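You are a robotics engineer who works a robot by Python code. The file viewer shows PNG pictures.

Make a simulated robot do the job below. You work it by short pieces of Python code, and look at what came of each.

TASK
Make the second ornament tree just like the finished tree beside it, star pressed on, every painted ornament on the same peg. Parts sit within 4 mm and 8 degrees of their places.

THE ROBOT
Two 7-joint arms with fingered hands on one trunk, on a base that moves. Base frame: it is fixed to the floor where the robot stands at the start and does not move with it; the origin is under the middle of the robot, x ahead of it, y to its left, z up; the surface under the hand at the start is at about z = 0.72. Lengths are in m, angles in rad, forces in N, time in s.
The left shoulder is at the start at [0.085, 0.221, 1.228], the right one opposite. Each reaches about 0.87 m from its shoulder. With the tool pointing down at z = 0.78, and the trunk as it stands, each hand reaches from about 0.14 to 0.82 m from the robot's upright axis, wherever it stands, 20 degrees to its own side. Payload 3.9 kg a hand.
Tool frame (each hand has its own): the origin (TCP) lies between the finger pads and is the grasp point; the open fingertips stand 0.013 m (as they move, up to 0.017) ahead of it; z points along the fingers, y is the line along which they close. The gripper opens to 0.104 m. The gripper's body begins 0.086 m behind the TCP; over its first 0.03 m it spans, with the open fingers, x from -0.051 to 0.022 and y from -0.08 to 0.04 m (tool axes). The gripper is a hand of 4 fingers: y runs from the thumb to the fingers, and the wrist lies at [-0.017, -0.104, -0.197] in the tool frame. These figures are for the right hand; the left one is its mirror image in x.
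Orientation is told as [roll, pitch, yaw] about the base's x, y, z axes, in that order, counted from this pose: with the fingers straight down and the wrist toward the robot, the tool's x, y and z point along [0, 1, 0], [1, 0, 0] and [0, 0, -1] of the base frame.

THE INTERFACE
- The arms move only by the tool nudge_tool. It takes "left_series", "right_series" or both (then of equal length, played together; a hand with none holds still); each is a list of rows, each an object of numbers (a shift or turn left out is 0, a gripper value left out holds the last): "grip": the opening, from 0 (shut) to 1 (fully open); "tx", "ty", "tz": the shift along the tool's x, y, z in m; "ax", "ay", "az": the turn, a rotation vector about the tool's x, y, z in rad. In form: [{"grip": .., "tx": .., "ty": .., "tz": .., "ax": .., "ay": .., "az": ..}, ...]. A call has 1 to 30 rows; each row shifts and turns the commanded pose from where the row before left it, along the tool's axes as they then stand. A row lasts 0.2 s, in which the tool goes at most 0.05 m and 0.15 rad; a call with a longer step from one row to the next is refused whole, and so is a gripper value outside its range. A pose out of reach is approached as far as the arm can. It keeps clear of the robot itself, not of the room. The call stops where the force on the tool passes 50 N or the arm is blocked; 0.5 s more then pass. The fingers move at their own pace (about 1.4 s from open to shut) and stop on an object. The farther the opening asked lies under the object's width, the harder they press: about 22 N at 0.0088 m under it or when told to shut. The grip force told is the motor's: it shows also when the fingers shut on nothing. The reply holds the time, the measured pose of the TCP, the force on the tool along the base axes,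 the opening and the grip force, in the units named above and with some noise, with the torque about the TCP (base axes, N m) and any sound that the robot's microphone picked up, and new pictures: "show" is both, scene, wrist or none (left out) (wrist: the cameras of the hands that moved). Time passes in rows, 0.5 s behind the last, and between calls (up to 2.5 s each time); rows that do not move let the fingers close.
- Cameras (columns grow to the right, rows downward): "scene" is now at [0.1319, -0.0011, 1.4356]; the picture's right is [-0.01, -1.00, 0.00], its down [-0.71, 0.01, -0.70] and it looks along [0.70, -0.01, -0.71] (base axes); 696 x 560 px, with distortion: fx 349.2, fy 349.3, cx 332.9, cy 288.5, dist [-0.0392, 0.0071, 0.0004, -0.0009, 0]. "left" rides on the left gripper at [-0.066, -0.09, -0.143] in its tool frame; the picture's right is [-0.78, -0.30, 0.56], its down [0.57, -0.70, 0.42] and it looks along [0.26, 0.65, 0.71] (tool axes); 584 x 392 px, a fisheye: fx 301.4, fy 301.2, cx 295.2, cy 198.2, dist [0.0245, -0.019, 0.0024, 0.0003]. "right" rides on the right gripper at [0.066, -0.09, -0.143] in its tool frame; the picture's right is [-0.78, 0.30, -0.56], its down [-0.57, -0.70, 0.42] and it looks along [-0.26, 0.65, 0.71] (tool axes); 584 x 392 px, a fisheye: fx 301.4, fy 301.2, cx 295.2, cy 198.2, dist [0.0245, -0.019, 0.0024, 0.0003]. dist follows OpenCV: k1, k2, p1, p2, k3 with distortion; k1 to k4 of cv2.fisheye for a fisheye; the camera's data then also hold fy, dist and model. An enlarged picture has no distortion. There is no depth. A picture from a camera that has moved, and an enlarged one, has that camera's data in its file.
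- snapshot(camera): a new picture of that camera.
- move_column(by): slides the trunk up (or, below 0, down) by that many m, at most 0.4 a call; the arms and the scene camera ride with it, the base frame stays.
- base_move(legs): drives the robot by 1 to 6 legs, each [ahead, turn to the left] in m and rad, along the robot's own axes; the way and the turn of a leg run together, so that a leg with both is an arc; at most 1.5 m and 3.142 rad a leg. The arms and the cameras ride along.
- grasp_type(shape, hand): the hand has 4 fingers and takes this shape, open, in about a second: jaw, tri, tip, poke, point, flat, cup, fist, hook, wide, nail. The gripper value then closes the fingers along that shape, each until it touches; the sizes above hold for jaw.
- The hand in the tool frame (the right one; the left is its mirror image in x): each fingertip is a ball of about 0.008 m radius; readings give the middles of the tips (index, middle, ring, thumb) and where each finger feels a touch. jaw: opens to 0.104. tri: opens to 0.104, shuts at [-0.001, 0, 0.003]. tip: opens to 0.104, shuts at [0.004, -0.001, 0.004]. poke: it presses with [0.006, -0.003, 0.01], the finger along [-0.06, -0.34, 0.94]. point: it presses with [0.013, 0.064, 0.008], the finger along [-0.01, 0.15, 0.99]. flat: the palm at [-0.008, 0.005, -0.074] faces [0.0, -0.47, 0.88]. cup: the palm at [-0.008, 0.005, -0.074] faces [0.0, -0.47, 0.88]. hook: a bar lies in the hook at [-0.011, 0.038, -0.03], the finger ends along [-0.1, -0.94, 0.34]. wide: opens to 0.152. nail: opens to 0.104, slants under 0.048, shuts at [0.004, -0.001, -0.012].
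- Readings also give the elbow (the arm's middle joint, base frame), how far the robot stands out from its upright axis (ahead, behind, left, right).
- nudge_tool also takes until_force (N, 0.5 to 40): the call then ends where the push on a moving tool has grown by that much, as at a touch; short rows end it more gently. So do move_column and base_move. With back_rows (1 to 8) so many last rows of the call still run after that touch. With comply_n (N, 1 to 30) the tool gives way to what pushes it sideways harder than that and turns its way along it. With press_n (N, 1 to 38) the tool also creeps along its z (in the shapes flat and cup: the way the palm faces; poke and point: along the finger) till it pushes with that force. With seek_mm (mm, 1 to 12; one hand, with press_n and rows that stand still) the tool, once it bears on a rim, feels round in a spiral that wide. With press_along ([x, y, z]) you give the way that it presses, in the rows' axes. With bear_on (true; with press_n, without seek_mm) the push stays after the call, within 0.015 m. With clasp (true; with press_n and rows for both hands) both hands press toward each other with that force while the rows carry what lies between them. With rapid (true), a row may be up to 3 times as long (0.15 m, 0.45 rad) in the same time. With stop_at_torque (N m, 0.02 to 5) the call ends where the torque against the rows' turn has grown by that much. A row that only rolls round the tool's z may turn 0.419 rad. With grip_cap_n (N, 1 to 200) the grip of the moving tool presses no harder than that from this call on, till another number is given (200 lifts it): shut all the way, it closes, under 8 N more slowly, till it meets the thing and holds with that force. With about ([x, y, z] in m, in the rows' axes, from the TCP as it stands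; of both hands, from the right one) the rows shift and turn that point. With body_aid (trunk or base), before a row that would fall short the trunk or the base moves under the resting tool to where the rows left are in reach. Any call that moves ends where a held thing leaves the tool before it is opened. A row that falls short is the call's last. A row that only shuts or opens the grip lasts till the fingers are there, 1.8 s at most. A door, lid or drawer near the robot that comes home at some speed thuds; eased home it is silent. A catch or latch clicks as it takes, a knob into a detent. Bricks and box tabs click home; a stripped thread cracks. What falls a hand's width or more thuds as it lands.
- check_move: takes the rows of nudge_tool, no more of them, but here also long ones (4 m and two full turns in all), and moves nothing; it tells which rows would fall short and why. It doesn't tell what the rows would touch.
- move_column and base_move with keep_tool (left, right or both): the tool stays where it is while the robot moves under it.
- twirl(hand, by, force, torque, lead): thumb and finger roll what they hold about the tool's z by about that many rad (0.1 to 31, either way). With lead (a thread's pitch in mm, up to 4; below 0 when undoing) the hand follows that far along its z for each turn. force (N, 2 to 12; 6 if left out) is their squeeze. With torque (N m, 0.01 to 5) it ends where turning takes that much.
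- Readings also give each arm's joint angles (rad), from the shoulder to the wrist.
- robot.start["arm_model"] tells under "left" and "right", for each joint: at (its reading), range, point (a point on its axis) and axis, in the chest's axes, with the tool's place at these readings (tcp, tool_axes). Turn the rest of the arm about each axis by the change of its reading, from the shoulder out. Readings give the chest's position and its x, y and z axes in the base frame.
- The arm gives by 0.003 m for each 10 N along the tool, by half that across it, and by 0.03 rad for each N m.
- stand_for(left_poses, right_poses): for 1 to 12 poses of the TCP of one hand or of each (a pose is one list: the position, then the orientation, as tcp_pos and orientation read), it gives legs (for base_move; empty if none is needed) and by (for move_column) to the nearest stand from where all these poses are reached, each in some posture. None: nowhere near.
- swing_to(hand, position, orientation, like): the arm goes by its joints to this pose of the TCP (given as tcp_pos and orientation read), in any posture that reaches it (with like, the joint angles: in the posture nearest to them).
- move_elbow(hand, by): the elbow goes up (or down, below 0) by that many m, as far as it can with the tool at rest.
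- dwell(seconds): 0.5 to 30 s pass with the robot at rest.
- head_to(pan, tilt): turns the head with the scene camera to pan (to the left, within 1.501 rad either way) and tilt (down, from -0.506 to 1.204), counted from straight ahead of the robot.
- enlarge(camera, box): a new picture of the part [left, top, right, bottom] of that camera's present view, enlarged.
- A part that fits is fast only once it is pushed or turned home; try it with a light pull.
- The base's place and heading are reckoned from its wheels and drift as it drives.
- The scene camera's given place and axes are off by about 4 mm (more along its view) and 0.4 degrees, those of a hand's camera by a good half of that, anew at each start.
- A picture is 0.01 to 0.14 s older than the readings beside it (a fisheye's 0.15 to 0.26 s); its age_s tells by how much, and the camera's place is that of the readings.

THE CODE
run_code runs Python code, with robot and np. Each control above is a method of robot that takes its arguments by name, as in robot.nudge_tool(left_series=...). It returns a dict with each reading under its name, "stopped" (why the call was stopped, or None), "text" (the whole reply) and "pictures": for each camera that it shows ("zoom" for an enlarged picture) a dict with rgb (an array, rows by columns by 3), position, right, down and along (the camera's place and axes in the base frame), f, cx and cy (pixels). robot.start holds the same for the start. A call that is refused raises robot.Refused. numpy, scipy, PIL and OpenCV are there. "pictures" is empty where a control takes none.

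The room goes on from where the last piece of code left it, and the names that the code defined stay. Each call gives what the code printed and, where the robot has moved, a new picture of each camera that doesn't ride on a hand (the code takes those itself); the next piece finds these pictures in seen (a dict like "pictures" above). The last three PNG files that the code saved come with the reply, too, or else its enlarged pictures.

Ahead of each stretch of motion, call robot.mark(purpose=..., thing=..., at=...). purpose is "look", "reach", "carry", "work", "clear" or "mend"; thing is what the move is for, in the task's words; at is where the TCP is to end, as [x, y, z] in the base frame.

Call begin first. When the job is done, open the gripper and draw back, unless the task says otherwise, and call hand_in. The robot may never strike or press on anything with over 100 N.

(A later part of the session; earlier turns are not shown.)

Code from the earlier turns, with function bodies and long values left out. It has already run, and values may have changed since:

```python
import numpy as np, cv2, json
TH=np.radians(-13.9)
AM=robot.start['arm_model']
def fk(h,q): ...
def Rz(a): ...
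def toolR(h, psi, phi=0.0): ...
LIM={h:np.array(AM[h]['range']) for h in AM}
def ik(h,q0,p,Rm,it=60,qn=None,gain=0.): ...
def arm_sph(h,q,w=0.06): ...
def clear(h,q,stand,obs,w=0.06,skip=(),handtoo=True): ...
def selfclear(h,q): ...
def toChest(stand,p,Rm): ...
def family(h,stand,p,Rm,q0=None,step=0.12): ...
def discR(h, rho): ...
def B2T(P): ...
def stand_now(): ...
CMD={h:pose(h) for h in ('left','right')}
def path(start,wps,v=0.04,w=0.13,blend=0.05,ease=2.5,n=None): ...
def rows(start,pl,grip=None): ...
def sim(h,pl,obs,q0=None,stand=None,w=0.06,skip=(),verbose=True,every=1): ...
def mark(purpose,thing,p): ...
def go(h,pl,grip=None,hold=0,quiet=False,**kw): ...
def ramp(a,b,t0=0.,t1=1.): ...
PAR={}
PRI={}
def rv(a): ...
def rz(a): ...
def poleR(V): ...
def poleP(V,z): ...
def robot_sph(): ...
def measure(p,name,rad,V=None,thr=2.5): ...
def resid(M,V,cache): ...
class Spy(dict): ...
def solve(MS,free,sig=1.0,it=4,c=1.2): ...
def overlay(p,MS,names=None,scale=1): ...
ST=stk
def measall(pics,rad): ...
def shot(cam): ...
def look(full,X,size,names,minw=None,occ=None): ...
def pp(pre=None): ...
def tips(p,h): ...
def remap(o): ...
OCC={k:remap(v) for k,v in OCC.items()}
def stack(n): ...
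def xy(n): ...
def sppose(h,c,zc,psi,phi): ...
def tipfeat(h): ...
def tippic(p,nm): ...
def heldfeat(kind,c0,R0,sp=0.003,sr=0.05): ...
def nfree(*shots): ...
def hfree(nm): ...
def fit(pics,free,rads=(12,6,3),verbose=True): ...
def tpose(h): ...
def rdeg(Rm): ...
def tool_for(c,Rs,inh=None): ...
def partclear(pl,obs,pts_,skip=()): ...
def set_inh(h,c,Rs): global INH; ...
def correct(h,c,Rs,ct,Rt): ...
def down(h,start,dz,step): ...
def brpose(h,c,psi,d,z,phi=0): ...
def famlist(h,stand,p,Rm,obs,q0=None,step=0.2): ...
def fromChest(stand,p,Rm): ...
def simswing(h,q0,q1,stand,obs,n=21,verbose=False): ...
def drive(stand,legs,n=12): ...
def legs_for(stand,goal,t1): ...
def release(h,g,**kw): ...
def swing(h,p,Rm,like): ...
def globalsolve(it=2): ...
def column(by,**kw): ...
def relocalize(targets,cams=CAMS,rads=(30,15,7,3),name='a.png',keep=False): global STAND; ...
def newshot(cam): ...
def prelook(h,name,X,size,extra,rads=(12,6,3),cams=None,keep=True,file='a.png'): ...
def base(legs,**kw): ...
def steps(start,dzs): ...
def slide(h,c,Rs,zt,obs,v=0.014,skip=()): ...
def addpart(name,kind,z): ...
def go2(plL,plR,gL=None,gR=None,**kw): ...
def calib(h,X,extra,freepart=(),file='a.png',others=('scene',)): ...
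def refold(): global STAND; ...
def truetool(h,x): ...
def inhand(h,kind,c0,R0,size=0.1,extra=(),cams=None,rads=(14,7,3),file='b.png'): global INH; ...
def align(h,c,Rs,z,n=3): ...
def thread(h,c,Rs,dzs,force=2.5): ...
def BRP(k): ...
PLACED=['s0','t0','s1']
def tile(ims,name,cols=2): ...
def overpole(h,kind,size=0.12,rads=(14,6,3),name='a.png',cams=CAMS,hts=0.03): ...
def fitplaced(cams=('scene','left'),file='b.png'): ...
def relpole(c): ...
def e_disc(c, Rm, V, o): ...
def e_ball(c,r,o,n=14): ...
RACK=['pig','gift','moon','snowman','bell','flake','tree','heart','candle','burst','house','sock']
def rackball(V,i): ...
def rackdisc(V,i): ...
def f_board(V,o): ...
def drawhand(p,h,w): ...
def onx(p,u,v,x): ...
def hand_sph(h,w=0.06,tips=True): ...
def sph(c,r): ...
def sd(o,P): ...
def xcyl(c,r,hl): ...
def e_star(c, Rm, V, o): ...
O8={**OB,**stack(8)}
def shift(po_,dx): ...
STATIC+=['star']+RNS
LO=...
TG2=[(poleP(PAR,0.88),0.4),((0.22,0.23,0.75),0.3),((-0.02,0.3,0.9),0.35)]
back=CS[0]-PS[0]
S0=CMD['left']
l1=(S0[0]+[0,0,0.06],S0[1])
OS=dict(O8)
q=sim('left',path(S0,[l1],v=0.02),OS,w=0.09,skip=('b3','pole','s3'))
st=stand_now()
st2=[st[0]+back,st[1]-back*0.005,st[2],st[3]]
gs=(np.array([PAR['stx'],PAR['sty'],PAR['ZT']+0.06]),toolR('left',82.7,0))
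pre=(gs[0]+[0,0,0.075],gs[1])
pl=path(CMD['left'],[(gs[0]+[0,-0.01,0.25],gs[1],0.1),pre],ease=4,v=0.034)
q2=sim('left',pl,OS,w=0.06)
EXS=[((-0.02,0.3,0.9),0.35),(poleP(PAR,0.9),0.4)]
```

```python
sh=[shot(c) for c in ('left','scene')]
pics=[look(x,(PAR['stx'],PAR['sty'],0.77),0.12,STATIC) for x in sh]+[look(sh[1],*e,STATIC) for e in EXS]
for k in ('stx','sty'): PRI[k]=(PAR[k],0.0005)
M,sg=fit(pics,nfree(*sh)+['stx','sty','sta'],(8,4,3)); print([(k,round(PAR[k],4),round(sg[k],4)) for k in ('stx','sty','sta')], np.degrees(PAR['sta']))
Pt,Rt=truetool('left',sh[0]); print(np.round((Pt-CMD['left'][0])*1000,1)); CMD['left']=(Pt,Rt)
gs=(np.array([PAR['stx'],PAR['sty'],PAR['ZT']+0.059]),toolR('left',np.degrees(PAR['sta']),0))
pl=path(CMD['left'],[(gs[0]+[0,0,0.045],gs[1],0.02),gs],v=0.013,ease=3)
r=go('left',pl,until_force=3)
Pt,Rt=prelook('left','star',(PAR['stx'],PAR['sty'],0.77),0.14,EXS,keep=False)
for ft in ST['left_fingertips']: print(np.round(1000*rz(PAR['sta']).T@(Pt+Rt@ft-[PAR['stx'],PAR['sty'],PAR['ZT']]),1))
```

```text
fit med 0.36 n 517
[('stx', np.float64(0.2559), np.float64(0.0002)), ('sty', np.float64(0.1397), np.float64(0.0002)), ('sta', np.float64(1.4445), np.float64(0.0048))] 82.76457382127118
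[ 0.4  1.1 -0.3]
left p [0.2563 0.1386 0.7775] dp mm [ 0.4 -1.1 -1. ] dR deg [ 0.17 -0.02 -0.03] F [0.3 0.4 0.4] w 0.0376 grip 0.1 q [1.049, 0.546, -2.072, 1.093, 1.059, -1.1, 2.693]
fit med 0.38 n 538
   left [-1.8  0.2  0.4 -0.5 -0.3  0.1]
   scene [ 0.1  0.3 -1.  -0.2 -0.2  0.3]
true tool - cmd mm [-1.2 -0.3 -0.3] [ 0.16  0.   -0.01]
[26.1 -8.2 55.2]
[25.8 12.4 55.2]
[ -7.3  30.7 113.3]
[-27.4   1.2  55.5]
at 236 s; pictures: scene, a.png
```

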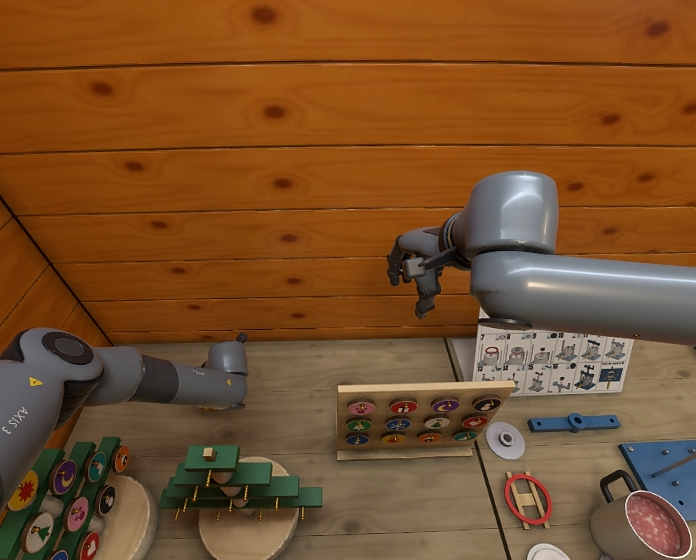

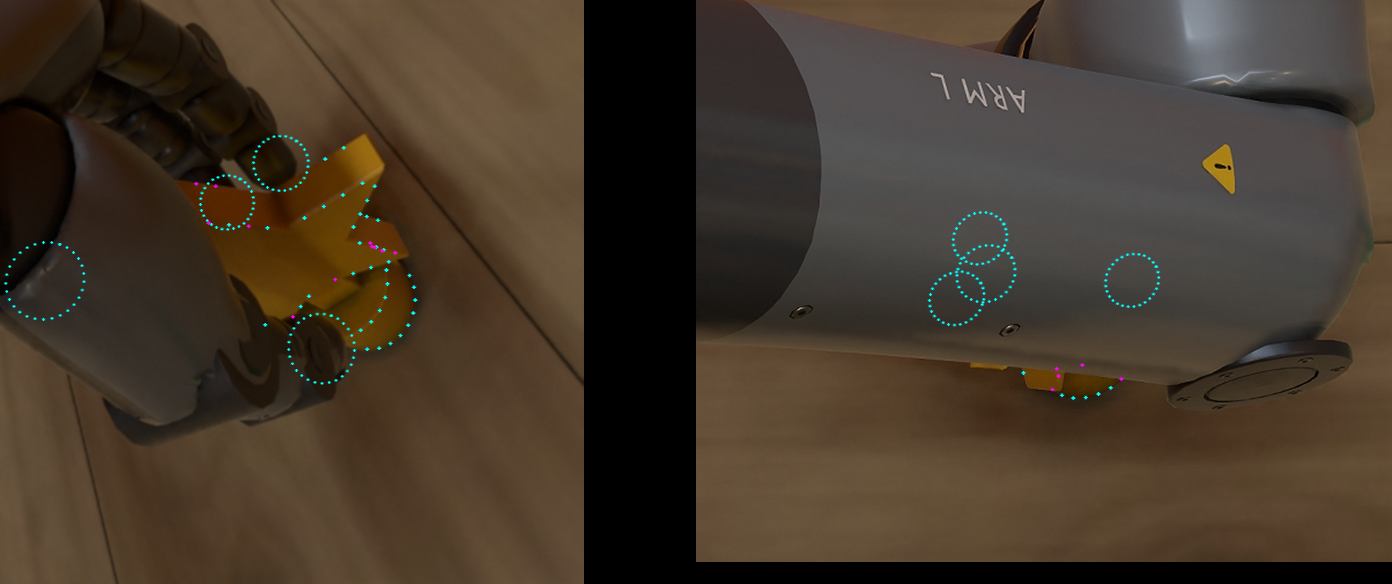

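```python
release('left',0,grip_cap_n=200)
STATIC.remove('star'); OCC.pop('star',None)
c0=np.array([PAR['stx'],PAR['sty'],PAR['ZT']]); R0=rz(PAR['sta'])
c,Rs=inhand('left','star',c0,R0,0.14,EXS); print(c,rdeg(Rs)); print(ST['left_fingertips'])
```

```text
left p [0.2563 0.1386 0.7773] dp mm [ 0.4 -1.1 -1.2] dR deg [ 0.16 -0.14 -0.03] F [-0.1 -0.4 -0.3] w 0.007 grip 22.2 q [1.049, 0.546, -2.072, 1.091, 1.058, -1.1, 2.695]
  > left_mean force: [-0.13, -0.06, 0.09]
  > left_touch: [[-0.0079, 0.0035, 0.0034], [0.0103, 0.0048, 0.003], -, [-0.0002, -0.0081, 0.0023]]
  > right_mean force: [0.14, 0.05, 0.12]
fit med 0.35 n 462
moved [-1.6 -3.   1.1] [-0.83  1.83 -0.48]
INH [ 1.  -2.8 56.6]
[0.2543 0.1367 0.7206] [ 0.64  2.1  82.27]
[[-0.0073, 0.0083, 0.0039], [0.0111, 0.0098, 0.0029], [0.0302, -0.0072, -0.0603], [0.0001, -0.0136, 0.0016]]
at 238 s; pictures: scene, b.png
```

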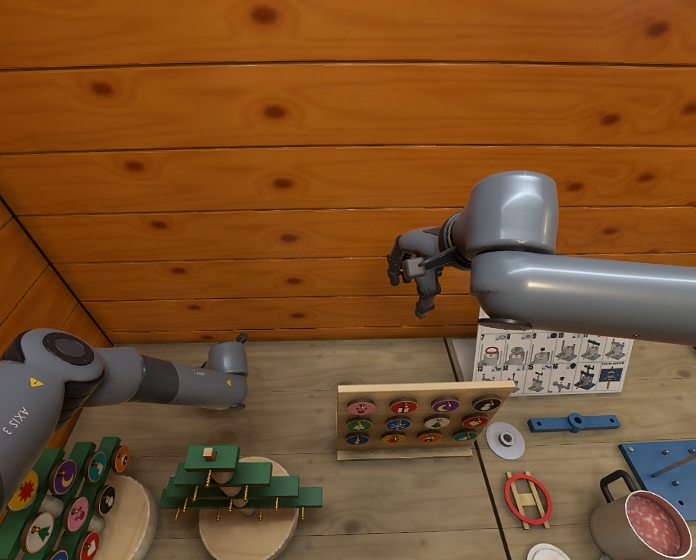

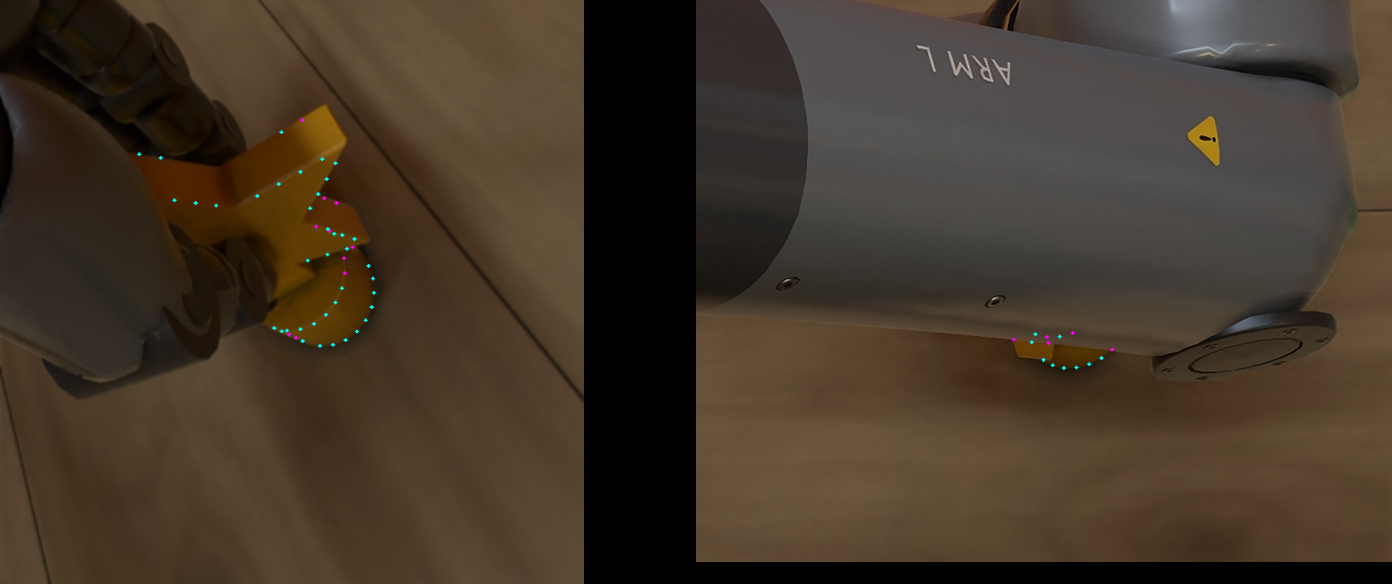

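```python
import time
print({h:np.round(LIM[h],2).tolist() for h in LIM})
TGT={'burst':(3,0),'tree':(2,0.039),'moon':(2,-0.039),'flake':(1,0.078),'pig':(1,0),'sock':(1,-0.078),'bell':(0,0.117),'heart':(0,0.039),'snowman':(0,-0.039),'house':(0,-0.117)}
def treeball(V,k,y,d=0.0357):
    n=f't{k}'; return np.array([V[n+'x'],V[n+'y'],V[n+'z']+V['tb']/2])+rz(V[n+'a'])@np.array([-d,y,0])
PK={n:rackdisc(PAR,RACK.index(n))[0] for n in TGT}
PL={n:treeball(PAR,*TGT[n])+[0.008,0,-0.0187] for n in TGT}
for n in TGT: print(n,PK[n],PL[n])
OA={k:v for k,v in O8.items() if k in ('table','wallL','rack','base','mbase','mpole','mstar','pot','mb0','mo0','mb1','mo1','mb2','mb3','b0','b1','b2','b3')}
print({k:OA[k] for k in ('table','rack','pot','wallL')})
def armscore(h,q,stand,obs):
    S=arm_sph(h,q,0.06)[:28]; P=S[:,:3]@Rz(stand[2]).T+np.array([stand[0],stand[1],stand[3]]); lo,hi=LIM[h].T
    c=min((sd(o,P)-S[:,3]).min() for o in obs.values()); return c,selfclear(h,q),min((q-lo).min(),(hi-q).min())
t=time.time(); F=family('left',[-0.62,-0.4,0,1.3],np.array([0.0,-0.17,0.92]),discR('left',-45),step=0.3); print(time.time()-t)
for q in F: print(np.round(q,2),np.round(armscore('left',q,[-0.62,-0.4,0,1.3],OA),3))
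print(np.array(AM['left']['at']))
```

```text
{'left': [[-1.15, 2.97], [-0.4, 2.57], [-2.57, 2.57], [0.03, 2.51], [-2.86, 2.86], [-2.01, 2.01], [-3.0, 3.0]], 'right': [[-1.15, 2.97], [-0.4, 2.57], [-2.57, 2.57], [0.03, 2.51], [-2.86, 2.86], [-2.01, 2.01], [-3.0, 3.0]]}
burst [ 0.1158 -0.3028  0.8253] [-0.0195  0.0029  1.038 ]
tree [ 0.1149 -0.3808  0.9011] [-0.0195  0.0427  0.9642]
moon [ 0.1152 -0.3808  0.976 ] [-0.0204 -0.0353  0.9642]
flake [ 0.1158 -0.3028  0.9004] [-0.0195  0.0818  0.8905]
pig [ 0.1156 -0.2248  0.9756] [-0.0202  0.0038  0.8905]
sock [ 0.1148 -0.4587  0.8263] [-0.0209 -0.0742  0.8905]
bell [ 0.116  -0.2248  0.9003] [-0.0185  0.1204  0.8167]
heart [ 0.1151 -0.4587  0.9012] [-0.0193  0.0424  0.8167]
snowman [ 0.1152 -0.4586  0.9762] [-0.02   -0.0356  0.8167]
house [ 0.1154 -0.3809  0.8256] [-0.0207 -0.1136  0.8167]
{'table': ('b', array([ 0.1272, -0.5084,  0.6679]), array([0.3301, 0.9913, 0.0511]), np.float64(0.0)), 'rack': ('b', array([ 0.1333, -0.3417,  0.869 ]), array([0.006, 0.16 , 0.15 ]), np.float64(0.0)), 'pot': ('c', array([-0.0752, -0.7332,  0.8042]), array([0.1022, 0.0852]), 0), 'wallL': ('b', array([0.0066, 0.6158, 0.9916]), array([2.044 , 0.1124, 1.022 ]), np.float64(0.0))}
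0.11784195899963379
[ 1.45  0.63 -2.48  1.7   0.27 -1.34 -1.22] [0.07  0.184 0.089]
[ 1.32  0.72 -2.31  1.68  0.16 -1.37 -1.36] [0.07  0.192 0.259]
[ 1.18  0.79 -2.12  1.66  0.05 -1.39 -1.49] [0.07  0.197 0.442]
[ 1.03  0.84 -1.93  1.65 -0.05 -1.4  -1.62] [0.07  0.198 0.61 ]
[ 0.87  0.85 -1.74  1.63 -0.15 -1.39 -1.75] [0.07  0.196 0.62 ]
[ 0.71  0.83 -1.54  1.61 -0.26 -1.37 -1.87] [0.07  0.191 0.641]
[ 0.56  0.79 -1.35  1.58 -0.36 -1.33 -1.99] [0.07  0.182 0.676]
[ 0.42  0.72 -1.16  1.56 -0.47 -1.28 -2.11] [0.07  0.168 0.725]
[ 0.3   0.63 -0.98  1.53 -0.59 -1.22 -2.23] [0.07  0.151 0.773]
[ 0.19  0.51 -0.81  1.51 -0.7  -1.14 -2.35] [0.07  0.126 0.656]
[ 0.1   0.37 -0.65  1.48 -0.82 -1.05 -2.46] [0.07  0.088 0.542]
[ 0.03  0.22 -0.49  1.46 -0.95 -0.95 -2.57] [0.07  0.045 0.436]
[-0.02  0.06 -0.35  1.45 -1.07 -0.83 -2.66] [0.07  0.001 0.339]
[-0.05 -0.11 -0.2   1.43 -1.2  -0.71 -2.75] [ 0.07  -0.044  0.254]
[-0.06 -0.28 -0.04  1.43 -1.33 -0.58 -2.82] [ 0.07  -0.077  0.125]
[ 0.7882  1.1781 -0.0026  2.1019  1.2299 -1.896   0.7156]
at 238 s; pictures: none, as the robot has not moved
```

```python
def walk(h,q,stand,p0,p1,Rm,step=0.05):
    n=max(1,int(np.linalg.norm(p1-p0)/step)); em=0
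    for t in np.linspace(0,1,n+1)[1:]:
        q,e=ik(h,q,*toChest(stand,p0*(1-t)+p1*t,Rm),12); em=max(em,e)
    return q,em
KEY=[PK['pig'],PK['snowman'],PK['sock'],PK['burst'],PK['bell']-[0,0,0.075],PL['burst']-[0.05,0,0],PL['bell']-[0.05,0,0],PL['bell'],PL['house']-[0.05,0,0],PL['flake']-[0.05,0,0]]
def evalstand(h,stand,rho,verbose=False,step=0.5):
    Rm=discR(h,rho); pc=np.array([-0.02,-0.17,0.92]); best=(-9,)
    for q0 in family(h,stand,pc,Rm,step=step):
        if min(armscore(h,q0,stand,OA)*np.array([1,1,0.15]))<0.04: continue
        w=np.array([9,9,9.]); em=0; qs=[]
        for p in KEY:
            q,e=walk(h,q0,stand,pc,p,Rm); em=max(em,e); a=np.array(armscore(h,q,stand,{k:v for k,v in OA.items() if k!='rack'})); w=np.minimum(w,a); qs.append((q,a,e))
        s=min(w[0]+0.02,w[1],w[2]*0.15)-em*10
        if s>best[0]: best=(round(s,3),np.round(w,3),round(em,4),np.round(q0,2),qs)
    if verbose and len(best)>1:
        for p,(q,a,e) in zip(KEY,best[4]): print(p,np.round(q,2),np.round(a,3),round(e,4))
    return best[:4]
t=time.time()
for h,rho,ys in (('left',-45,(-0.16,-0.26,-0.36,-0.46)),('right',45,(-0.16,-0.06,0.04))):
  for y in ys:
    for x,z in ((-0.53,1.37),(-0.62,1.37),(-0.62,1.27),(-0.70,1.27)):
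        print(h,(x,y,z),evalstand(h,[x,y,0,z],rho))
print(time.time()-t)
```

```text
left (-0.53, -0.16, 1.37) (-9,)
left (-0.62, -0.16, 1.37) (-9,)
left (-0.62, -0.16, 1.27) (-9,)
left (-0.7, -0.16, 1.27) (np.float64(-2.28), array([0.033, 0.084, 0.02 ]), np.float64(0.2283), array([ 1.33,  0.1 , -2.06,  1.09,  0.53, -1.42, -1.67]))
left (-0.53, -0.26, 1.37) (np.float64(-1.528), array([0.042, 0.04 , 0.02 ]), np.float64(0.1531), array([ 0.3 ,  0.36, -1.32,  1.38, -0.7 , -1.51, -2.  ]))
left (-0.62, -0.26, 1.37) (np.float64(-1.994), array([0.024, 0.052, 0.02 ]), np.float64(0.1997), array([ 0.39,  0.25, -0.89,  1.37,  2.45,  1.33,  0.72]))
left (-0.62, -0.26, 1.27) (np.float64(-1.373), array([0.042, 0.07 , 0.02 ]), np.float64(0.1376), array([ 1.23,  0.5 , -2.01,  1.66,  0.25, -1.63, -1.57]))
left (-0.7, -0.26, 1.27) (np.float64(-1.78), array([0.034, 0.076, 0.02 ]), np.float64(0.1783), array([ 0.52,  0.19, -0.94,  1.17, -0.63, -1.29, -2.34]))
left (-0.53, -0.36, 1.37) (np.float64(-0.857), array([0.042, 0.041, 0.02 ]), np.float64(0.086), array([ 0.61,  0.72, -1.74,  1.61, -0.37, -1.56, -1.68]))
left (-0.62, -0.36, 1.37) (np.float64(-1.295), array([0.042, 0.058, 0.02 ]), np.float64(0.1298), array([ 0.31,  0.47, -1.09,  1.29, -0.7 , -1.2 , -2.06]))
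left (-0.62, -0.36, 1.27) (np.float64(-0.814), array([0.042, 0.075, 0.02 ]), np.float64(0.0817), array([ 1.15,  0.8 , -2.01,  1.79,  0.06, -1.53, -1.59]))
left (-0.7, -0.36, 1.27) (np.float64(-1.224), array([0.042, 0.07 , 0.02 ]), np.float64(0.1227), array([ 0.28,  0.21, -0.59,  1.32, -0.81, -1.06, -2.56]))
left (-0.53, -0.46, 1.37) (np.float64(-0.388), array([0.042, 0.014, 0.02 ]), np.float64(0.0391), array([ 0.08,  0.85, -0.84,  1.85,  2.56,  1.2 ,  0.86]))
left (-0.62, -0.46, 1.37) (np.float64(-0.895), array([0.032, 0.052, 0.02 ]), np.float64(0.0898), array([-0.  ,  0.34, -0.5 ,  1.3 , -1.04, -0.79, -2.3 ]))
left (-0.62, -0.46, 1.27) (np.float64(-0.345), array([0.042, 0.11 , 0.188]), np.float64(0.0373), array([ 0.56,  1.04, -1.38,  1.78, -0.33, -1.3 , -1.94]))
left (-0.7, -0.46, 1.27) (np.float64(-0.847), array([0.042, 0.092, 0.02 ]), np.float64(0.085), array([ 0.19,  0.32, -0.43,  1.39, -0.74, -0.89, -2.65]))
right (-0.53, -0.16, 1.37) (-9,)
right (-0.62, -0.16, 1.37) (np.float64(-2.548), array([0.039, 0.044, 0.02 ]), np.float64(0.2551), array([ 0.64,  0.05, -1.46,  0.9 , -0.39, -1.42, -1.91]))
right (-0.62, -0.16, 1.27) (np.float64(-2.229), array([-0.005,  0.005,  0.02 ]), np.float64(0.2232), array([ 0.45,  0.08, -1.08,  1.25, -0.7 , -1.5 , -2.3 ]))
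right (-0.7, -0.16, 1.27) (np.float64(-2.198), array([0.039, 0.038, 0.02 ]), np.float64(0.2201), array([ 0.58, -0.08, -0.86,  0.9 , -0.78, -1.28, -2.32]))
right (-0.53, -0.06, 1.37) (np.float64(-1.599), array([-0.012, -0.022,  0.02 ]), np.float64(0.1577), array([ 0.25,  0.4 , -1.27,  1.41, -0.74, -1.47, -2.02]))
right (-0.62, -0.06, 1.37) (np.float64(-1.614), array([0.025, 0.048, 0.02 ]), np.float64(0.1617), array([ 1.2 ,  0.29, -2.3 ,  1.35,  0.36, -1.44, -1.34]))
right (-0.62, -0.06, 1.27) (np.float64(-1.405), array([-0.012,  0.038,  0.02 ]), np.float64(0.1408), array([ 0.55,  0.49, -1.28,  1.56, -0.43, -1.55, -2.15]))
right (-0.7, -0.06, 1.27) (np.float64(-1.669), array([0.028, 0.008, 0.02 ]), np.float64(0.1672), array([ 0.35,  0.09, -0.45,  1.47,  2.38,  1.17,  0.28]))
right (-0.53, 0.04, 1.37) (np.float64(-0.767), array([-0.012,  0.003,  0.02 ]), np.float64(0.077), array([ 0.83,  0.74, -2.02,  1.66, -0.19, -1.59, -1.48]))
right (-0.62, 0.04, 1.37) (np.float64(-0.724), array([0.015, 0.031, 0.02 ]), np.float64(0.0727), array([ 1.1 ,  0.59, -2.23,  1.46,  0.09, -1.39, -1.36]))
right (-0.62, 0.04, 1.27) (np.float64(-0.314), array([-0.012,  0.063,  0.02 ]), np.float64(0.0317), array([ 1.38,  0.75, -2.29,  1.83,  0.19, -1.47, -1.38]))
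right (-0.7, 0.04, 1.27) (np.float64(-0.864), array([ 0.021, -0.006,  0.02 ]), np.float64(0.0858), array([ 0.22,  0.2 , -0.27,  1.6 ,  2.5 ,  1.02,  0.13]))
18.632320404052734
at 238 s; pictures: none, as the robot has not moved
```

```python
t=time.time()
for h,rho,ys in (('left',-45,(-0.36,-0.44,-0.52)),('right',45,(-0.02,0.06))):
  for y in ys:
    for x in (-0.52,-0.58,-0.64):
      for z in (1.05,1.13,1.21):
        b=evalstand(h,[x,y,0,z],rho)
        if b[0]>-0.1: print(h,(x,y,z),b)
print(time.time()-t)
```

```text
right (-0.52, -0.02, 1.21) (np.float64(-0.083), array([-0.012, -0.028,  0.02 ]), np.float64(0.0055), array([ 0.19,  0.62, -1.1 ,  2.02, -0.69, -1.65, -2.39]))
right (-0.52, 0.06, 1.21) (np.float64(-0.037), array([-0.012, -0.037,  0.028]), np.float64(0.0), array([-0.03,  0.76, -0.87,  2.11, -0.7 , -1.44, -2.43]))
5.851626396179199
at 238 s; pictures: none, as the robot has not moved
```

```python
print(evalstand('left',[-0.62,-0.46,0,1.27],-45,True))
print(evalstand('left',[-0.58,-0.46,0,1.24],-45,True))
q=np.array(AM['left']['at']); p,Rm,P,A=fk('left',q); print(np.round(P,3))
for q4 in (0.03,0.5,1,1.5,2,2.5):
    qq=q.copy(); qq[3]=q4; P=fk('left',qq)[2]; print(q4,np.linalg.norm(P[5]-P[1]).round(3))
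for q in family('left',[-0.58,-0.46,0,1.13],np.array([-0.02,-0.17,0.92]),discR('left',-45),step=0.4): print(np.round(q,2),np.round(armscore('left',q,[-0.58,-0.46,0,1.13],OA),3))
```

```text
[ 0.1156 -0.2248  0.9756] [ 0.93  0.8  -1.46  1.44 -0.03 -1.22 -2.06] [0.112 0.193 0.786] 0.0
[ 0.1152 -0.4586  0.9762] [ 1.09  0.13 -1.49  0.93  0.06 -1.39 -2.08] [0.101 0.13  0.528] 0.0
[ 0.1148 -0.4587  0.8263] [ 1.19 -0.17 -2.53  0.54  0.87 -1.05 -1.63] [0.072 0.111 0.041] 0.0347
[ 0.1158 -0.3028  0.8253] [ 0.85  0.24 -1.62  0.66 -0.12 -1.01 -1.82] [0.074 0.123 0.623] 0.0
[ 0.116  -0.2248  0.8253] [ 0.82  0.44 -1.6   0.8  -0.18 -0.96 -1.79] [0.06  0.147 0.769] 0.0
[-0.0695  0.0029  1.038 ] [ 0.64  1.78 -1.47  2.1  -0.3  -0.93 -1.73] [0.104 0.235 0.412] 0.0
[-0.0685  0.1204  0.8167] [ 0.48  1.23 -1.59  1.08 -0.85 -0.68 -1.07] [0.065 0.226 0.971] 0.0
[-0.0185  0.1204  0.8167] [ 0.55  1.11 -1.57  0.89 -0.86 -0.57 -1.07] [0.042 0.216 0.859] 0.0
[-0.0707 -0.1136  0.8167] [ 0.54  1.02 -1.63  1.54 -0.48 -1.2  -1.59] [0.065 0.208 0.812] 0.0
[-0.0695  0.0818  0.8905] [ 0.51  1.45 -1.56  1.5  -0.65 -0.78 -1.34] [0.104 0.237 1.009] 0.0
(np.float64(-0.341), array([0.042, 0.111, 0.041]), np.float64(0.0347), array([ 0.69,  1.07, -1.54,  1.79, -0.27, -1.32, -1.85]))
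(-9,)
[[ 0.07   0.154  0.   ]
 [ 0.084  0.221  0.006]
 [ 0.124  0.296 -0.012]
 [ 0.236  0.466 -0.033]
 [ 0.3    0.417  0.047]
 [ 0.42   0.32   0.23 ]
 [ 0.453  0.32   0.186]]
0.03 0.635
0.5 0.641
1 0.61
1.5 0.542
2 0.44
2.5 0.312
[-0.17 -0.07 -0.23  2.12 -0.76 -1.03  2.91] [ 0.085 -0.034  0.096]
[-0.18 -0.35 -0.13  2.11 -0.82 -0.89  2.68] [ 0.084 -0.107  0.049]
at 238 s; pictures: none, as the robot has not moved
```

```python
QS=np.array([0.69,1.07,-1.54,1.79,-0.27,-1.32,-1.85])
def evalstand(h,stand,rho,verbose=False,step=0.35,keys=None,pc=None):
    Rm=discR(h,rho); pc=np.array([-0.02,-0.17,0.92]) if pc is None else pc; best=(-9,); keys=KEY if keys is None else keys
    for q0 in family(h,stand,pc,Rm,q0=QS,step=step):
        if min(armscore(h,q0,stand,OA)*np.array([1,1,0.15]))<0.04 or not -2.2<q0[2]<-0.7: continue
        w=np.array([9,9,9.]); em=0; qs=[]; e4=9
        for p in keys:
            q,e=walk(h,q0,stand,pc,p,Rm); em=max(em,e); a=np.array(armscore(h,q,stand,{k:v for k,v in OA.items() if k!='rack'})); w=np.minimum(w,a); qs.append((q,a,e)); e4=min(e4,q[3])
        s=min(w[0]+0.04,w[1],w[2]*0.2,(e4-0.45)*0.2)-em*10
        if s>best[0]: best=(round(float(s),3),np.round(w,3),round(float(e4),2),np.round(q0,2),qs)
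    if verbose and len(best)>1:
        for p,(q,a,e) in zip(keys,best[4]): print(p,np.round(q,2),np.round(a,3),round(e,4))
    return best[:4]
t=time.time()
for h,rho,ys in (('left',-45,(-0.36,-0.42,-0.48,-0.54)),('right',45,(-0.02,0.04,0.1))):
  for y in ys:
    for x in (-0.52,-0.58,-0.64):
      for z in (1.05,1.13,1.21):
        b=evalstand(h,[x,y,0,z],rho)
        if b[0]>0.02: print(h,(x,y,z),b)
print(time.time()-t)
```

```text
left (-0.58, -0.42, 1.21) (0.026, array([0.042, 0.108, 0.131]), 0.6, array([ 1.33,  1.08, -2.19,  2.12,  0.02, -1.54, -1.53]))
left (-0.64, -0.42, 1.05) (0.035, array([0.042, 0.121, 0.177]), 0.79, array([ 0.59,  1.04, -0.88,  2.17, -0.03, -1.6 , -2.47]))
left (-0.52, -0.48, 1.21) (0.029, array([0.042, 0.089, 0.146]), 1.09, array([ 0.16,  1.26, -1.08,  2.2 , -0.47, -1.39, -2.05]))
left (-0.58, -0.48, 1.13) (0.033, array([0.042, 0.104, 0.164]), 1.11, array([ 0.16,  1.15, -0.76,  2.23, -0.27, -1.39, -2.37]))
left (-0.58, -0.48, 1.21) (0.058, array([0.042, 0.077, 0.289]), 0.77, array([ 0.11,  1.02, -0.84,  2.03, -0.45, -1.28, -2.29]))
left (-0.64, -0.48, 1.05) (0.044, array([0.042, 0.146, 0.222]), 1.09, array([ 0.71,  1.38, -1.06,  2.22,  0.11, -1.41, -2.26]))
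left (-0.64, -0.48, 1.13) (0.061, array([0.042, 0.115, 0.307]), 0.78, array([ 0.44,  1.16, -0.94,  2.06, -0.14, -1.35, -2.31]))
left (-0.52, -0.54, 1.21) (0.055, array([0.042, 0.159, 0.278]), 1.17, array([ 1.01,  1.54, -2.06,  2.2 , -0.38, -1.32, -1.59]))
left (-0.58, -0.54, 1.13) (0.031, array([0.042, 0.136, 0.156]), 1.25, array([ 0.27,  1.52, -0.93,  2.24, -0.16, -1.22, -2.09]))
left (-0.58, -0.54, 1.21) (0.082, array([0.042, 0.123, 0.414]), 0.97, array([ 0.43,  1.4 , -1.26,  2.04, -0.32, -1.2 , -1.91]))
left (-0.64, -0.54, 1.05) (0.069, array([0.042, 0.169, 0.345]), 1.29, array([ 0.89,  1.62, -1.32,  2.21,  0.14, -1.18, -2.13]))
left (-0.64, -0.54, 1.13) (0.082, array([0.042, 0.142, 0.43 ]), 1.03, array([ 0.59,  1.43, -1.16,  2.06, -0.07, -1.17, -2.1 ]))
left (-0.64, -0.54, 1.21) (0.056, array([0.042, 0.136, 0.509]), 0.73, array([ 1.15,  1.33, -1.99,  1.89, -0.14, -1.15, -1.66]))
right (-0.64, -0.02, 1.05) (0.028, array([-0.012,  0.13 ,  0.182]), 1.15, array([ 1.84,  0.94, -2.11,  2.18,  0.58, -1.55, -1.66]))
right (-0.64, -0.02, 1.13) (0.025, array([-0.012,  0.112,  0.124]), 0.86, array([ 1.71,  0.81, -2.19,  2.06,  0.48, -1.53, -1.53]))
right (-0.64, 0.04, 1.05) (0.028, array([-0.012,  0.145,  0.191]), 1.33, array([ 1.84,  1.13, -2.19,  2.24,  0.45, -1.46, -1.71]))
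right (-0.64, 0.04, 1.21) (0.024, array([-0.012,  0.107,  0.12 ]), 0.75, array([ 1.39,  0.9 , -2.13,  1.93,  0.18, -1.48, -1.56]))
right (-0.64, 0.1, 1.13) (0.028, array([-0.012,  0.153,  0.151]), 0.89, array([ 1.49,  1.22, -2.11,  2.12,  0.15, -1.39, -1.71]))
28.368714809417725
at 238 s; pictures: none, as the robot has not moved
```

```python
print('start',B2T([0,0,0]),np.degrees(-TH))
top=tool_for(poleP(PAR,PAR['ZP']+0.03),poleR(PAR)); print(top)
S0=CMD['left']; st=stand_now()
STP=np.array([[0,0,0],[0.016,0,0],[-0.016,0,0],[0,0.016,0],[0,-0.016,0],[0,0.038,0.07],[0,-0.038,0.07],[0,0.024,0.026],[0,-0.024,0.026]])
for bk in (0.224,0.26,0.29):
    up=shift(top,bk)
    pl=path(S0,[(S0[0]+[0,0,0.14],S0[1],0.1),up],ease=4,v=0.036)
    q=sim('left',pl,O8,w=0.02,skip=('table',)); print(partclear(pl[1:],O8,STP,skip=('table',)))
    print([clear('left',q,[st[0]-bk*f,st[1],st[2],st[3]],O8,0.02) for f in (0,0.25,.5,.75,1)])
    low=tool_for(poleP(PAR,1.0655),poleR(PAR)); sim('left',path(top,[low],v=0.014),O8,q0=q,stand=[st[0]-bk,st[1],st[2],st[3]],w=0.02,skip=('pole',))
```

```text
start [-0.5685 -0.3302  0.    ] 14.441982993285967
(array([0.0097, 0.0039, 1.1704]), array([[-0.0008,  0.9998,  0.0205],
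       [ 0.9995,  0.0015, -0.0322],
       [-0.0323,  0.0205, -0.9993]]))
rows 19 worst (0.073, 'b3', 14, 0) limit margin 0.14 err 0.0000 self 0.174 q [ 1.89  1.45 -2.11  2.37  0.8  -0.88  1.65]
(0.158, 'mo0', 0)
[(0.153, 'wallL', 7), (0.153, 'wallL', 7), (0.121, 'pole', 39), (0.098, 'pole', 39), (0.095, 'pole', 30)]
rows 6 worst (0.061, 'b3', 36, 5) limit margin 0.15 err 0.0000 self 0.208 q [ 1.76  1.39 -2.14  2.32  0.62 -0.84  1.77]
rows 19 worst (0.073, 'b3', 14, 0) limit margin 0.26 err 0.0000 self 0.174 q [ 1.87  1.37 -2.09  2.24  0.86 -0.83  1.61]
(0.158, 'mo0', 0)
[(0.152, 'wallB', 32), (0.166, 'wallL', 7), (0.133, 'pole', 39), (0.1, 'pole', 39), (0.095, 'pole', 30)]
rows 6 worst (0.061, 'b3', 36, 5) limit margin 0.27 err 0.0000 self 0.205 q [ 1.76  1.31 -2.11  2.19  0.69 -0.79  1.72]
rows 19 worst (0.073, 'b3', 14, 0) limit margin 0.26 err 0.0000 self 0.174 q [ 1.86  1.3  -2.07  2.13  0.92 -0.79  1.56]
(0.158, 'mo0', 0)
[(0.122, 'wallB', 32), (0.177, 'wallL', 7), (0.143, 'pole', 39), (0.102, 'pole', 39), (0.095, 'pole', 30)]
rows 6 worst (0.061, 'b3', 36, 5) limit margin 0.39 err 0.0000 self 0.202 q [ 1.75  1.25 -2.08  2.08  0.76 -0.75  1.67]
at 238 s; pictures: none, as the robot has not moved
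```

```python
bk=0.25; up=shift(top,bk)
pl=path(S0,[(S0[0]+[0,0,0.14],S0[1],0.1),up],ease=4,v=0.036)
print(robot.check_move(left_series=rows(S0,pl))['text'].split('\n')[0])
mark('carry','star',tool_for(poleP(PAR,PAR['ZP']),poleR(PAR))[0])
r=go('left',pl)
assert not r.get('stopped') and ST['left_width']>0.004
r=base([[-bk,0]])
assert not r.get('stopped')
tg=tool_for(poleP(PAR,PAR['ZP']+0.014),poleR(PAR))
go('left',path(CMD['left'],[tg],n=4))
TG3=[(poleP(PAR,0.9),0.42),((-0.02,0.3,0.9),0.35)]
relocalize(TG3,name='a.png')
c,Rs,pics,M=overpole('left','star',name='b.png',size=0.17,hts=0.06)
```

```text
every row is in reach
left p [0.2608 0.0061 1.1714] dp mm [1.1 2.2 1. ] dR deg [-0.27  0.2   0.14] F [ 0.2 -0.   0.2] w 0.0069 grip 22.2 q [1.862, 1.4, -2.077, 2.269, 0.857, -0.84, 1.604]
  > left_touch: [[-0.0081, 0.0051, 0.0039], [0.0113, 0.0045, 0.0025], -, [-0.0003, -0.0072, 0.0019]]
left p [0.0101 0.0069 1.1721] dp mm [0. 0. 0.] dR deg [0. 0. 0.] F [ 0.   0.3 -0.5] w 0.0069 grip 22.5 q [1.862, 1.398, -2.075, 2.269, 0.857, -0.84, 1.607]
right p [-0.0641 -0.2894  1.2076] dp mm [0. 0. 0.] dR deg [0. 0. 0.] F [0.1 0.3 0.8] w 0.0528 grip 0.0 q [1.086, 1.443, -1.08, 2.492, 0.972, -1.166, 1.189]
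  > left_touch: [[-0.0082, 0.0042, 0.0034], [0.0106, 0.005, 0.0032], -, [-0.0005, -0.0088, 0.0022]]
[-0.552  -0.1591 -0.0083  1.3749]
left p [0.0105 0.0046 1.1549] dp mm [0.8 0.7 0.5] dR deg [-0.27  0.31  0.09] F [-0.1 -1.2 -0.7] w 0.0069 grip 22.1 q [1.815, 1.372, -2.075, 2.257, 0.794, -0.834, 1.653]
  > left_touch: [[-0.0075, 0.0038, 0.0035], [0.0106, 0.0052, 0.0034], -, [-0.0012, -0.008, 0.0022]]
fit med 0.31 n 1396
drift [np.float64(-1.1), np.float64(1.7), np.float64(2.6)] [array([ 0.5, -0.2, -0.5, -0.2, -0.1,  0.4]), array([-1. ,  0.5, -0.4, -1.8,  0.2,  1.6]), array([ 0.9, -0.2, -0.1,  0.4, -0.4,  1.4])]
stand [-0.5527 -0.1588 -0.0057  1.3749]
fit med 0.32 n 2646
part rel pole top mm [-1.51 -0.02 14.49] rot deg [-1.12  0.04  0.54] sig [0.2, 0.2, 0.3, 1.8, 1.8, 3.3] pole moved [-0.2, 0.0]
at 246 s; pictures: scene, a.png, b.png
```

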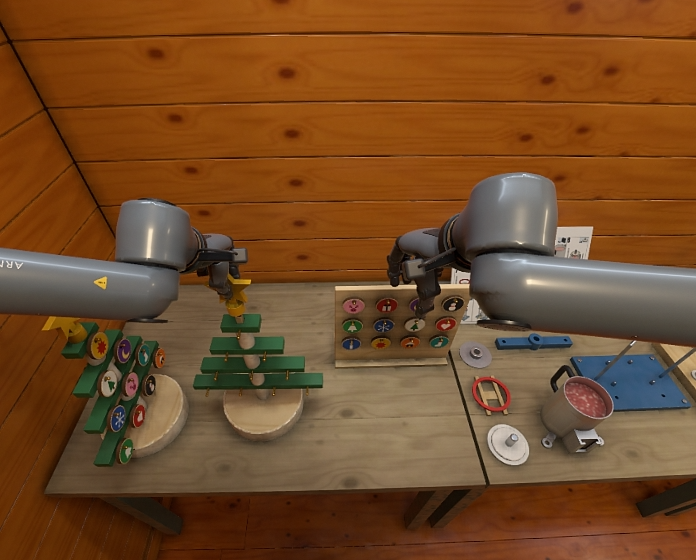

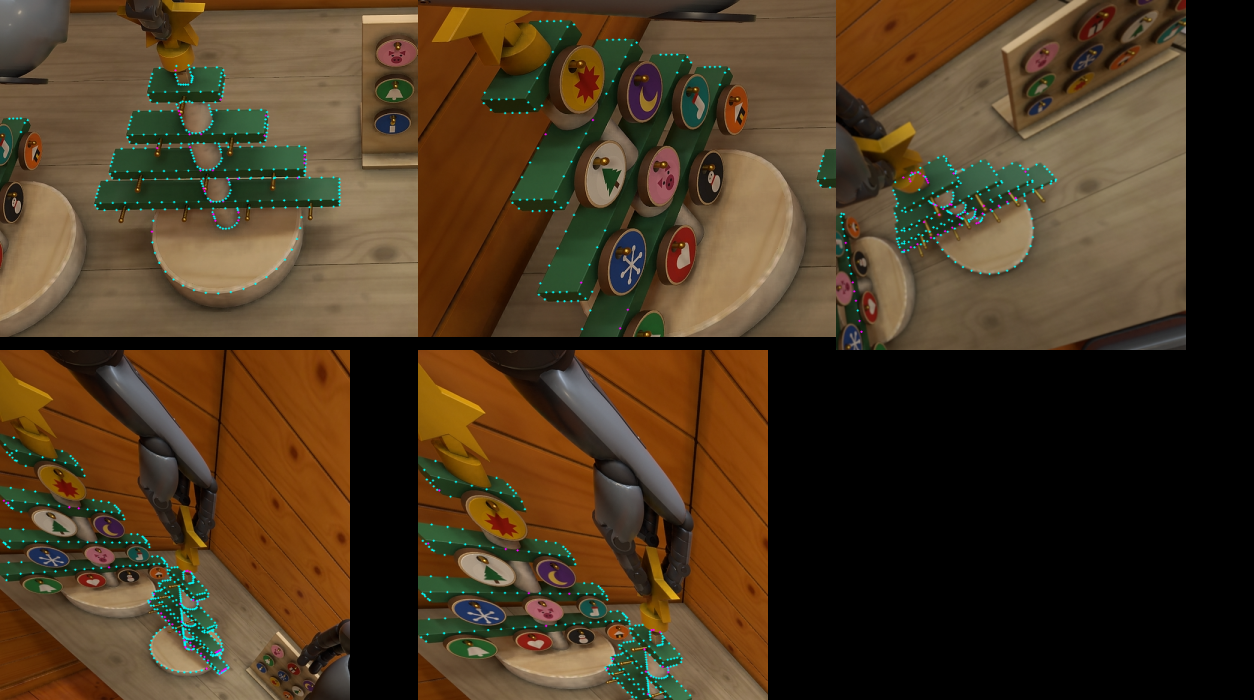

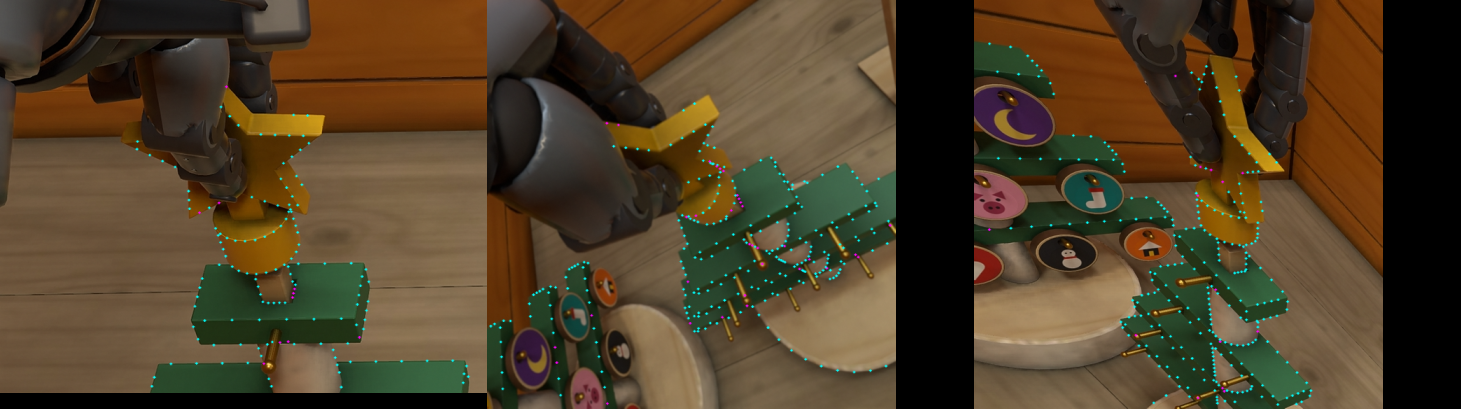

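```python
align('left',c,Rs,PAR['ZP']+0.003)
c,Rs,pics,M=overpole('left','star',name='b.png',size=0.15,hts=0.06,rads=(8,4,3))
```

```text
left p [0.0111 0.0046 1.1417] dp mm [ 0.2 -0.7 -1.8] dR deg [ 0.2  -0.42  0.05] F [ 0.2  0.3 -0.4] w 0.0054 grip 22.3 q [1.784, 1.342, -2.079, 2.239, 0.74, -0.843, 1.677]
  > left_touch: [[-0.0067, 0.0044, 0.0038], [0.0103, 0.0042, 0.0037], -, [0.0006, -0.0079, 0.0014]]
fit med 0.31 n 2540
part rel pole top mm [0.24 0.   1.25] rot deg [-0.96  0.49  0.13] sig [0.2, 0.2, 0.3, 1.7, 1.7, 3.2] pole moved [-0.1, 0.3]
at 247 s; pictures: scene, b.png
```

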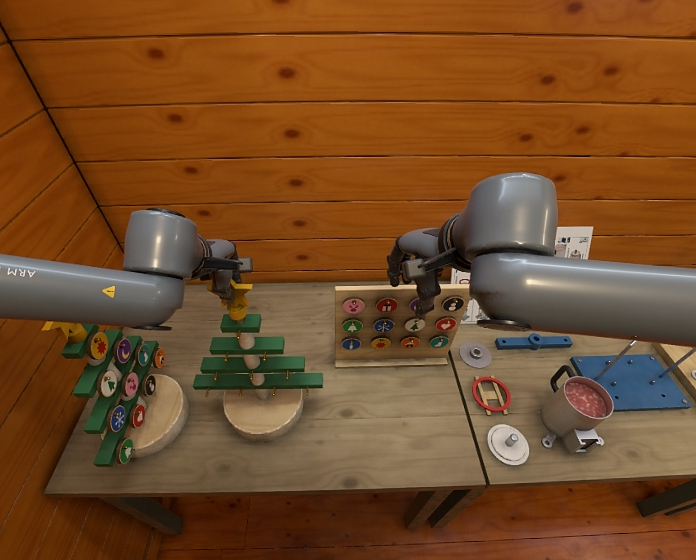

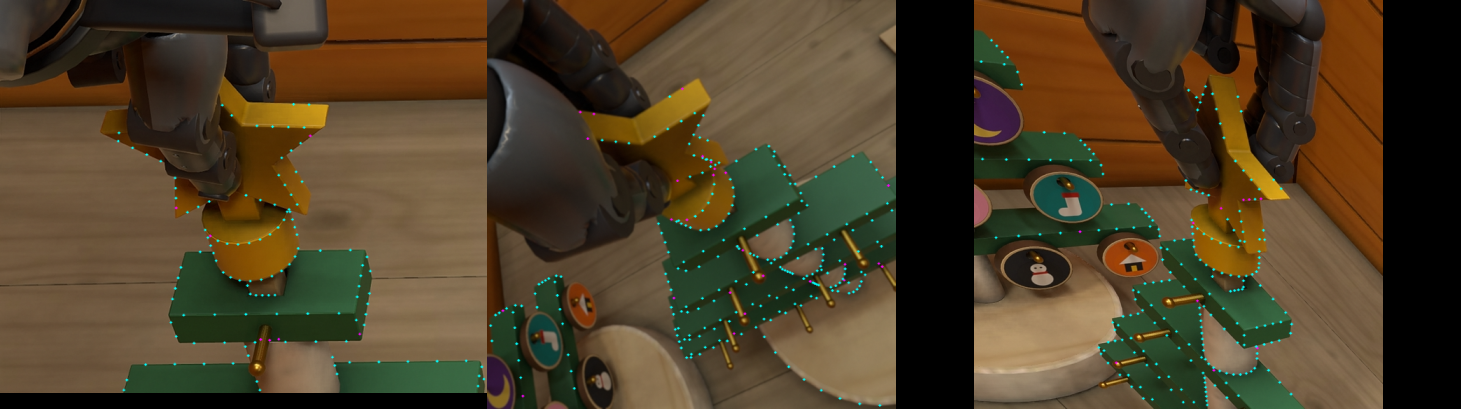

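```python
set_inh('left',c,Rs)
Rt_=rv(np.radians([-0.3,0.2,0]))@poleR(PAR)
tg=correct('left',c,Rs,poleP(PAR,c[2]),Rt_)
mark('work','star',tool_for(poleP(PAR,1.0655),poleR(PAR))[0])
r=go('left',steps(tg,[0.0005,0.001,0.001]+[0.0015]*12),until_force=5)
print(ST['left_torque'])
c,Rs,pics,M=overpole('left','star',name='b.png',size=0.15,hts=0.06,rads=(8,4,3))
```

```text
left p [0.0106 0.0035 1.1243] dp mm [ 0.2 -1.1  1.3] dR deg [ 0.11 -0.35  0.24] F [-1.3  1.3  2.7] w 0.0053 grip 22.2 q [1.733, 1.311, -2.077, 2.217, 0.681, -0.845, 1.716]
  > left_touch: [[-0.0063, 0.0044, 0.0037], [0.011, 0.004, 0.0035], -, [-0.0001, -0.0084, 0.002]]
[0.0, 0.0, -0.02]
fit med 0.32 n 2517
part rel pole top mm [  0.12  -0.27 -17.31] rot deg [0.14 0.12 0.35] sig [0.2, 0.2, 0.3, 1.8, 1.8, 3.3] pole moved [0.0, -0.0]
at 250 s; pictures: scene, b.png
```

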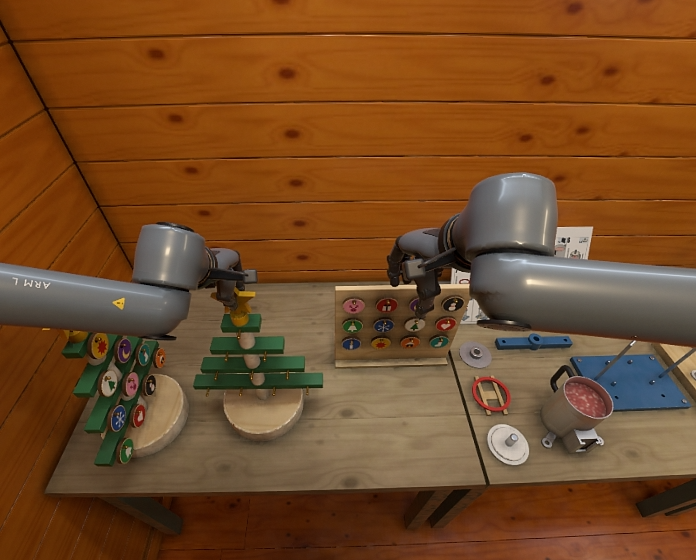

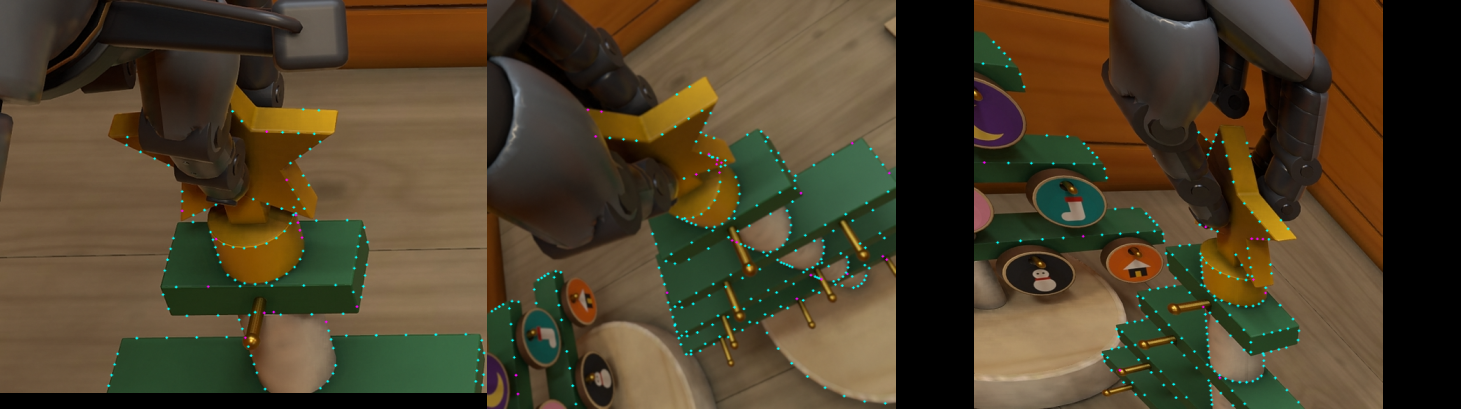

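```python
r=go('left',steps(CMD['left'],[0.0008]*10),until_force=15)
print(r['text'])
c,Rs,pics,M=overpole('left','star',name='b.png',size=0.15,hts=0.06,rads=(8,4,3)); print(c)
```

```text
left p [0.0106 0.0038 1.1228] dp mm [ 0.2 -0.8  7.8] dR deg [-0.01 -0.75  0.13] F [-1.8  2.4 15.9] w 0.0055 grip 21.8 q [1.723, 1.311, -2.072, 2.213, 0.665, -0.845, 1.721]
  > left_touch: [[-0.0065, 0.0043, 0.0044], [0.011, 0.0041, 0.003], -, [-0.0003, -0.008, 0.0014]]
clock: 252.2
left_tcp_pos: [0.6447, 0.1771, 1.1228]
left_orientation: [-0.006, -0.034, -0.259]
left_wrist_force: [-1.1, 2.8, 15.9]
left_torque: [0.01, 0.01, 0.01]
left_width: 0.0055
left_finger_force: 21.8
left_shape: tri
left_fingertips: [[-0.006, 0.0085, 0.0041], [0.011, 0.0093, 0.0029], [0.0297, -0.0047, -0.0651], [0.0001, -0.0136, 0.0016]]
left_touch: [[-0.0065, 0.0043, 0.0044], [0.011, 0.0041, 0.003], -, [-0.0003, -0.008, 0.0014]]
left_joint angles: [1.723, 1.311, -2.072, 2.213, 0.665, -0.845, 1.721]
left_elbow: [0.4284, 0.5136, 1.4775]
right_tcp_pos: [0.4968, -0.0853, 1.2077]
right_orientation: [-0.001, -0.001, 0.004]
right_wrist_force: [-0.5, -0.6, 0.2]
right_torque: [0.0, 0.0, -0.01]
right_width: 0.0528
right_finger_force: 0.0
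right_shape: tri
right_fingertips: [[0.0106, 0.0346, 0.0034], [-0.0115, 0.0344, 0.0044], [-0.0303, -0.0074, -0.0539], [0.0002, -0.0345, 0.0025]]
right_joint angles: [1.086, 1.443, -1.08, 2.492, 0.972, -1.166, 1.189]
right_elbow: [0.1499, -0.354, 1.407]
left joints allow a turn about the tool's z of: [0.698, -2.443]
trunk travel left (down, up): [-0.827, 0.113]
robot x, y, heading: [0.0613, 0.1631, -0.259]
stands out: [0.612, 0.243, 0.512, 0.542]
chest position: [0.0565, 0.1612, 1.3745]
chest axes: [[0.9664, -0.2572, 0.0016], [0.2572, 0.9664, 0.0], [-0.0016, 0.0005, 1.0]]
head pan, tilt: [-0.014, 0.796]
fit med 0.32 n 2497
part rel pole top mm [ -0.03  -0.2  -16.92] rot deg [0.19 0.1  0.4 ] sig [0.2, 0.2, 0.3, 1.8, 1.8, 3.3] pole moved [0.2, -0.1]
[0.008  0.0031 1.0668]
at 252 s; pictures: scene, b.png
```

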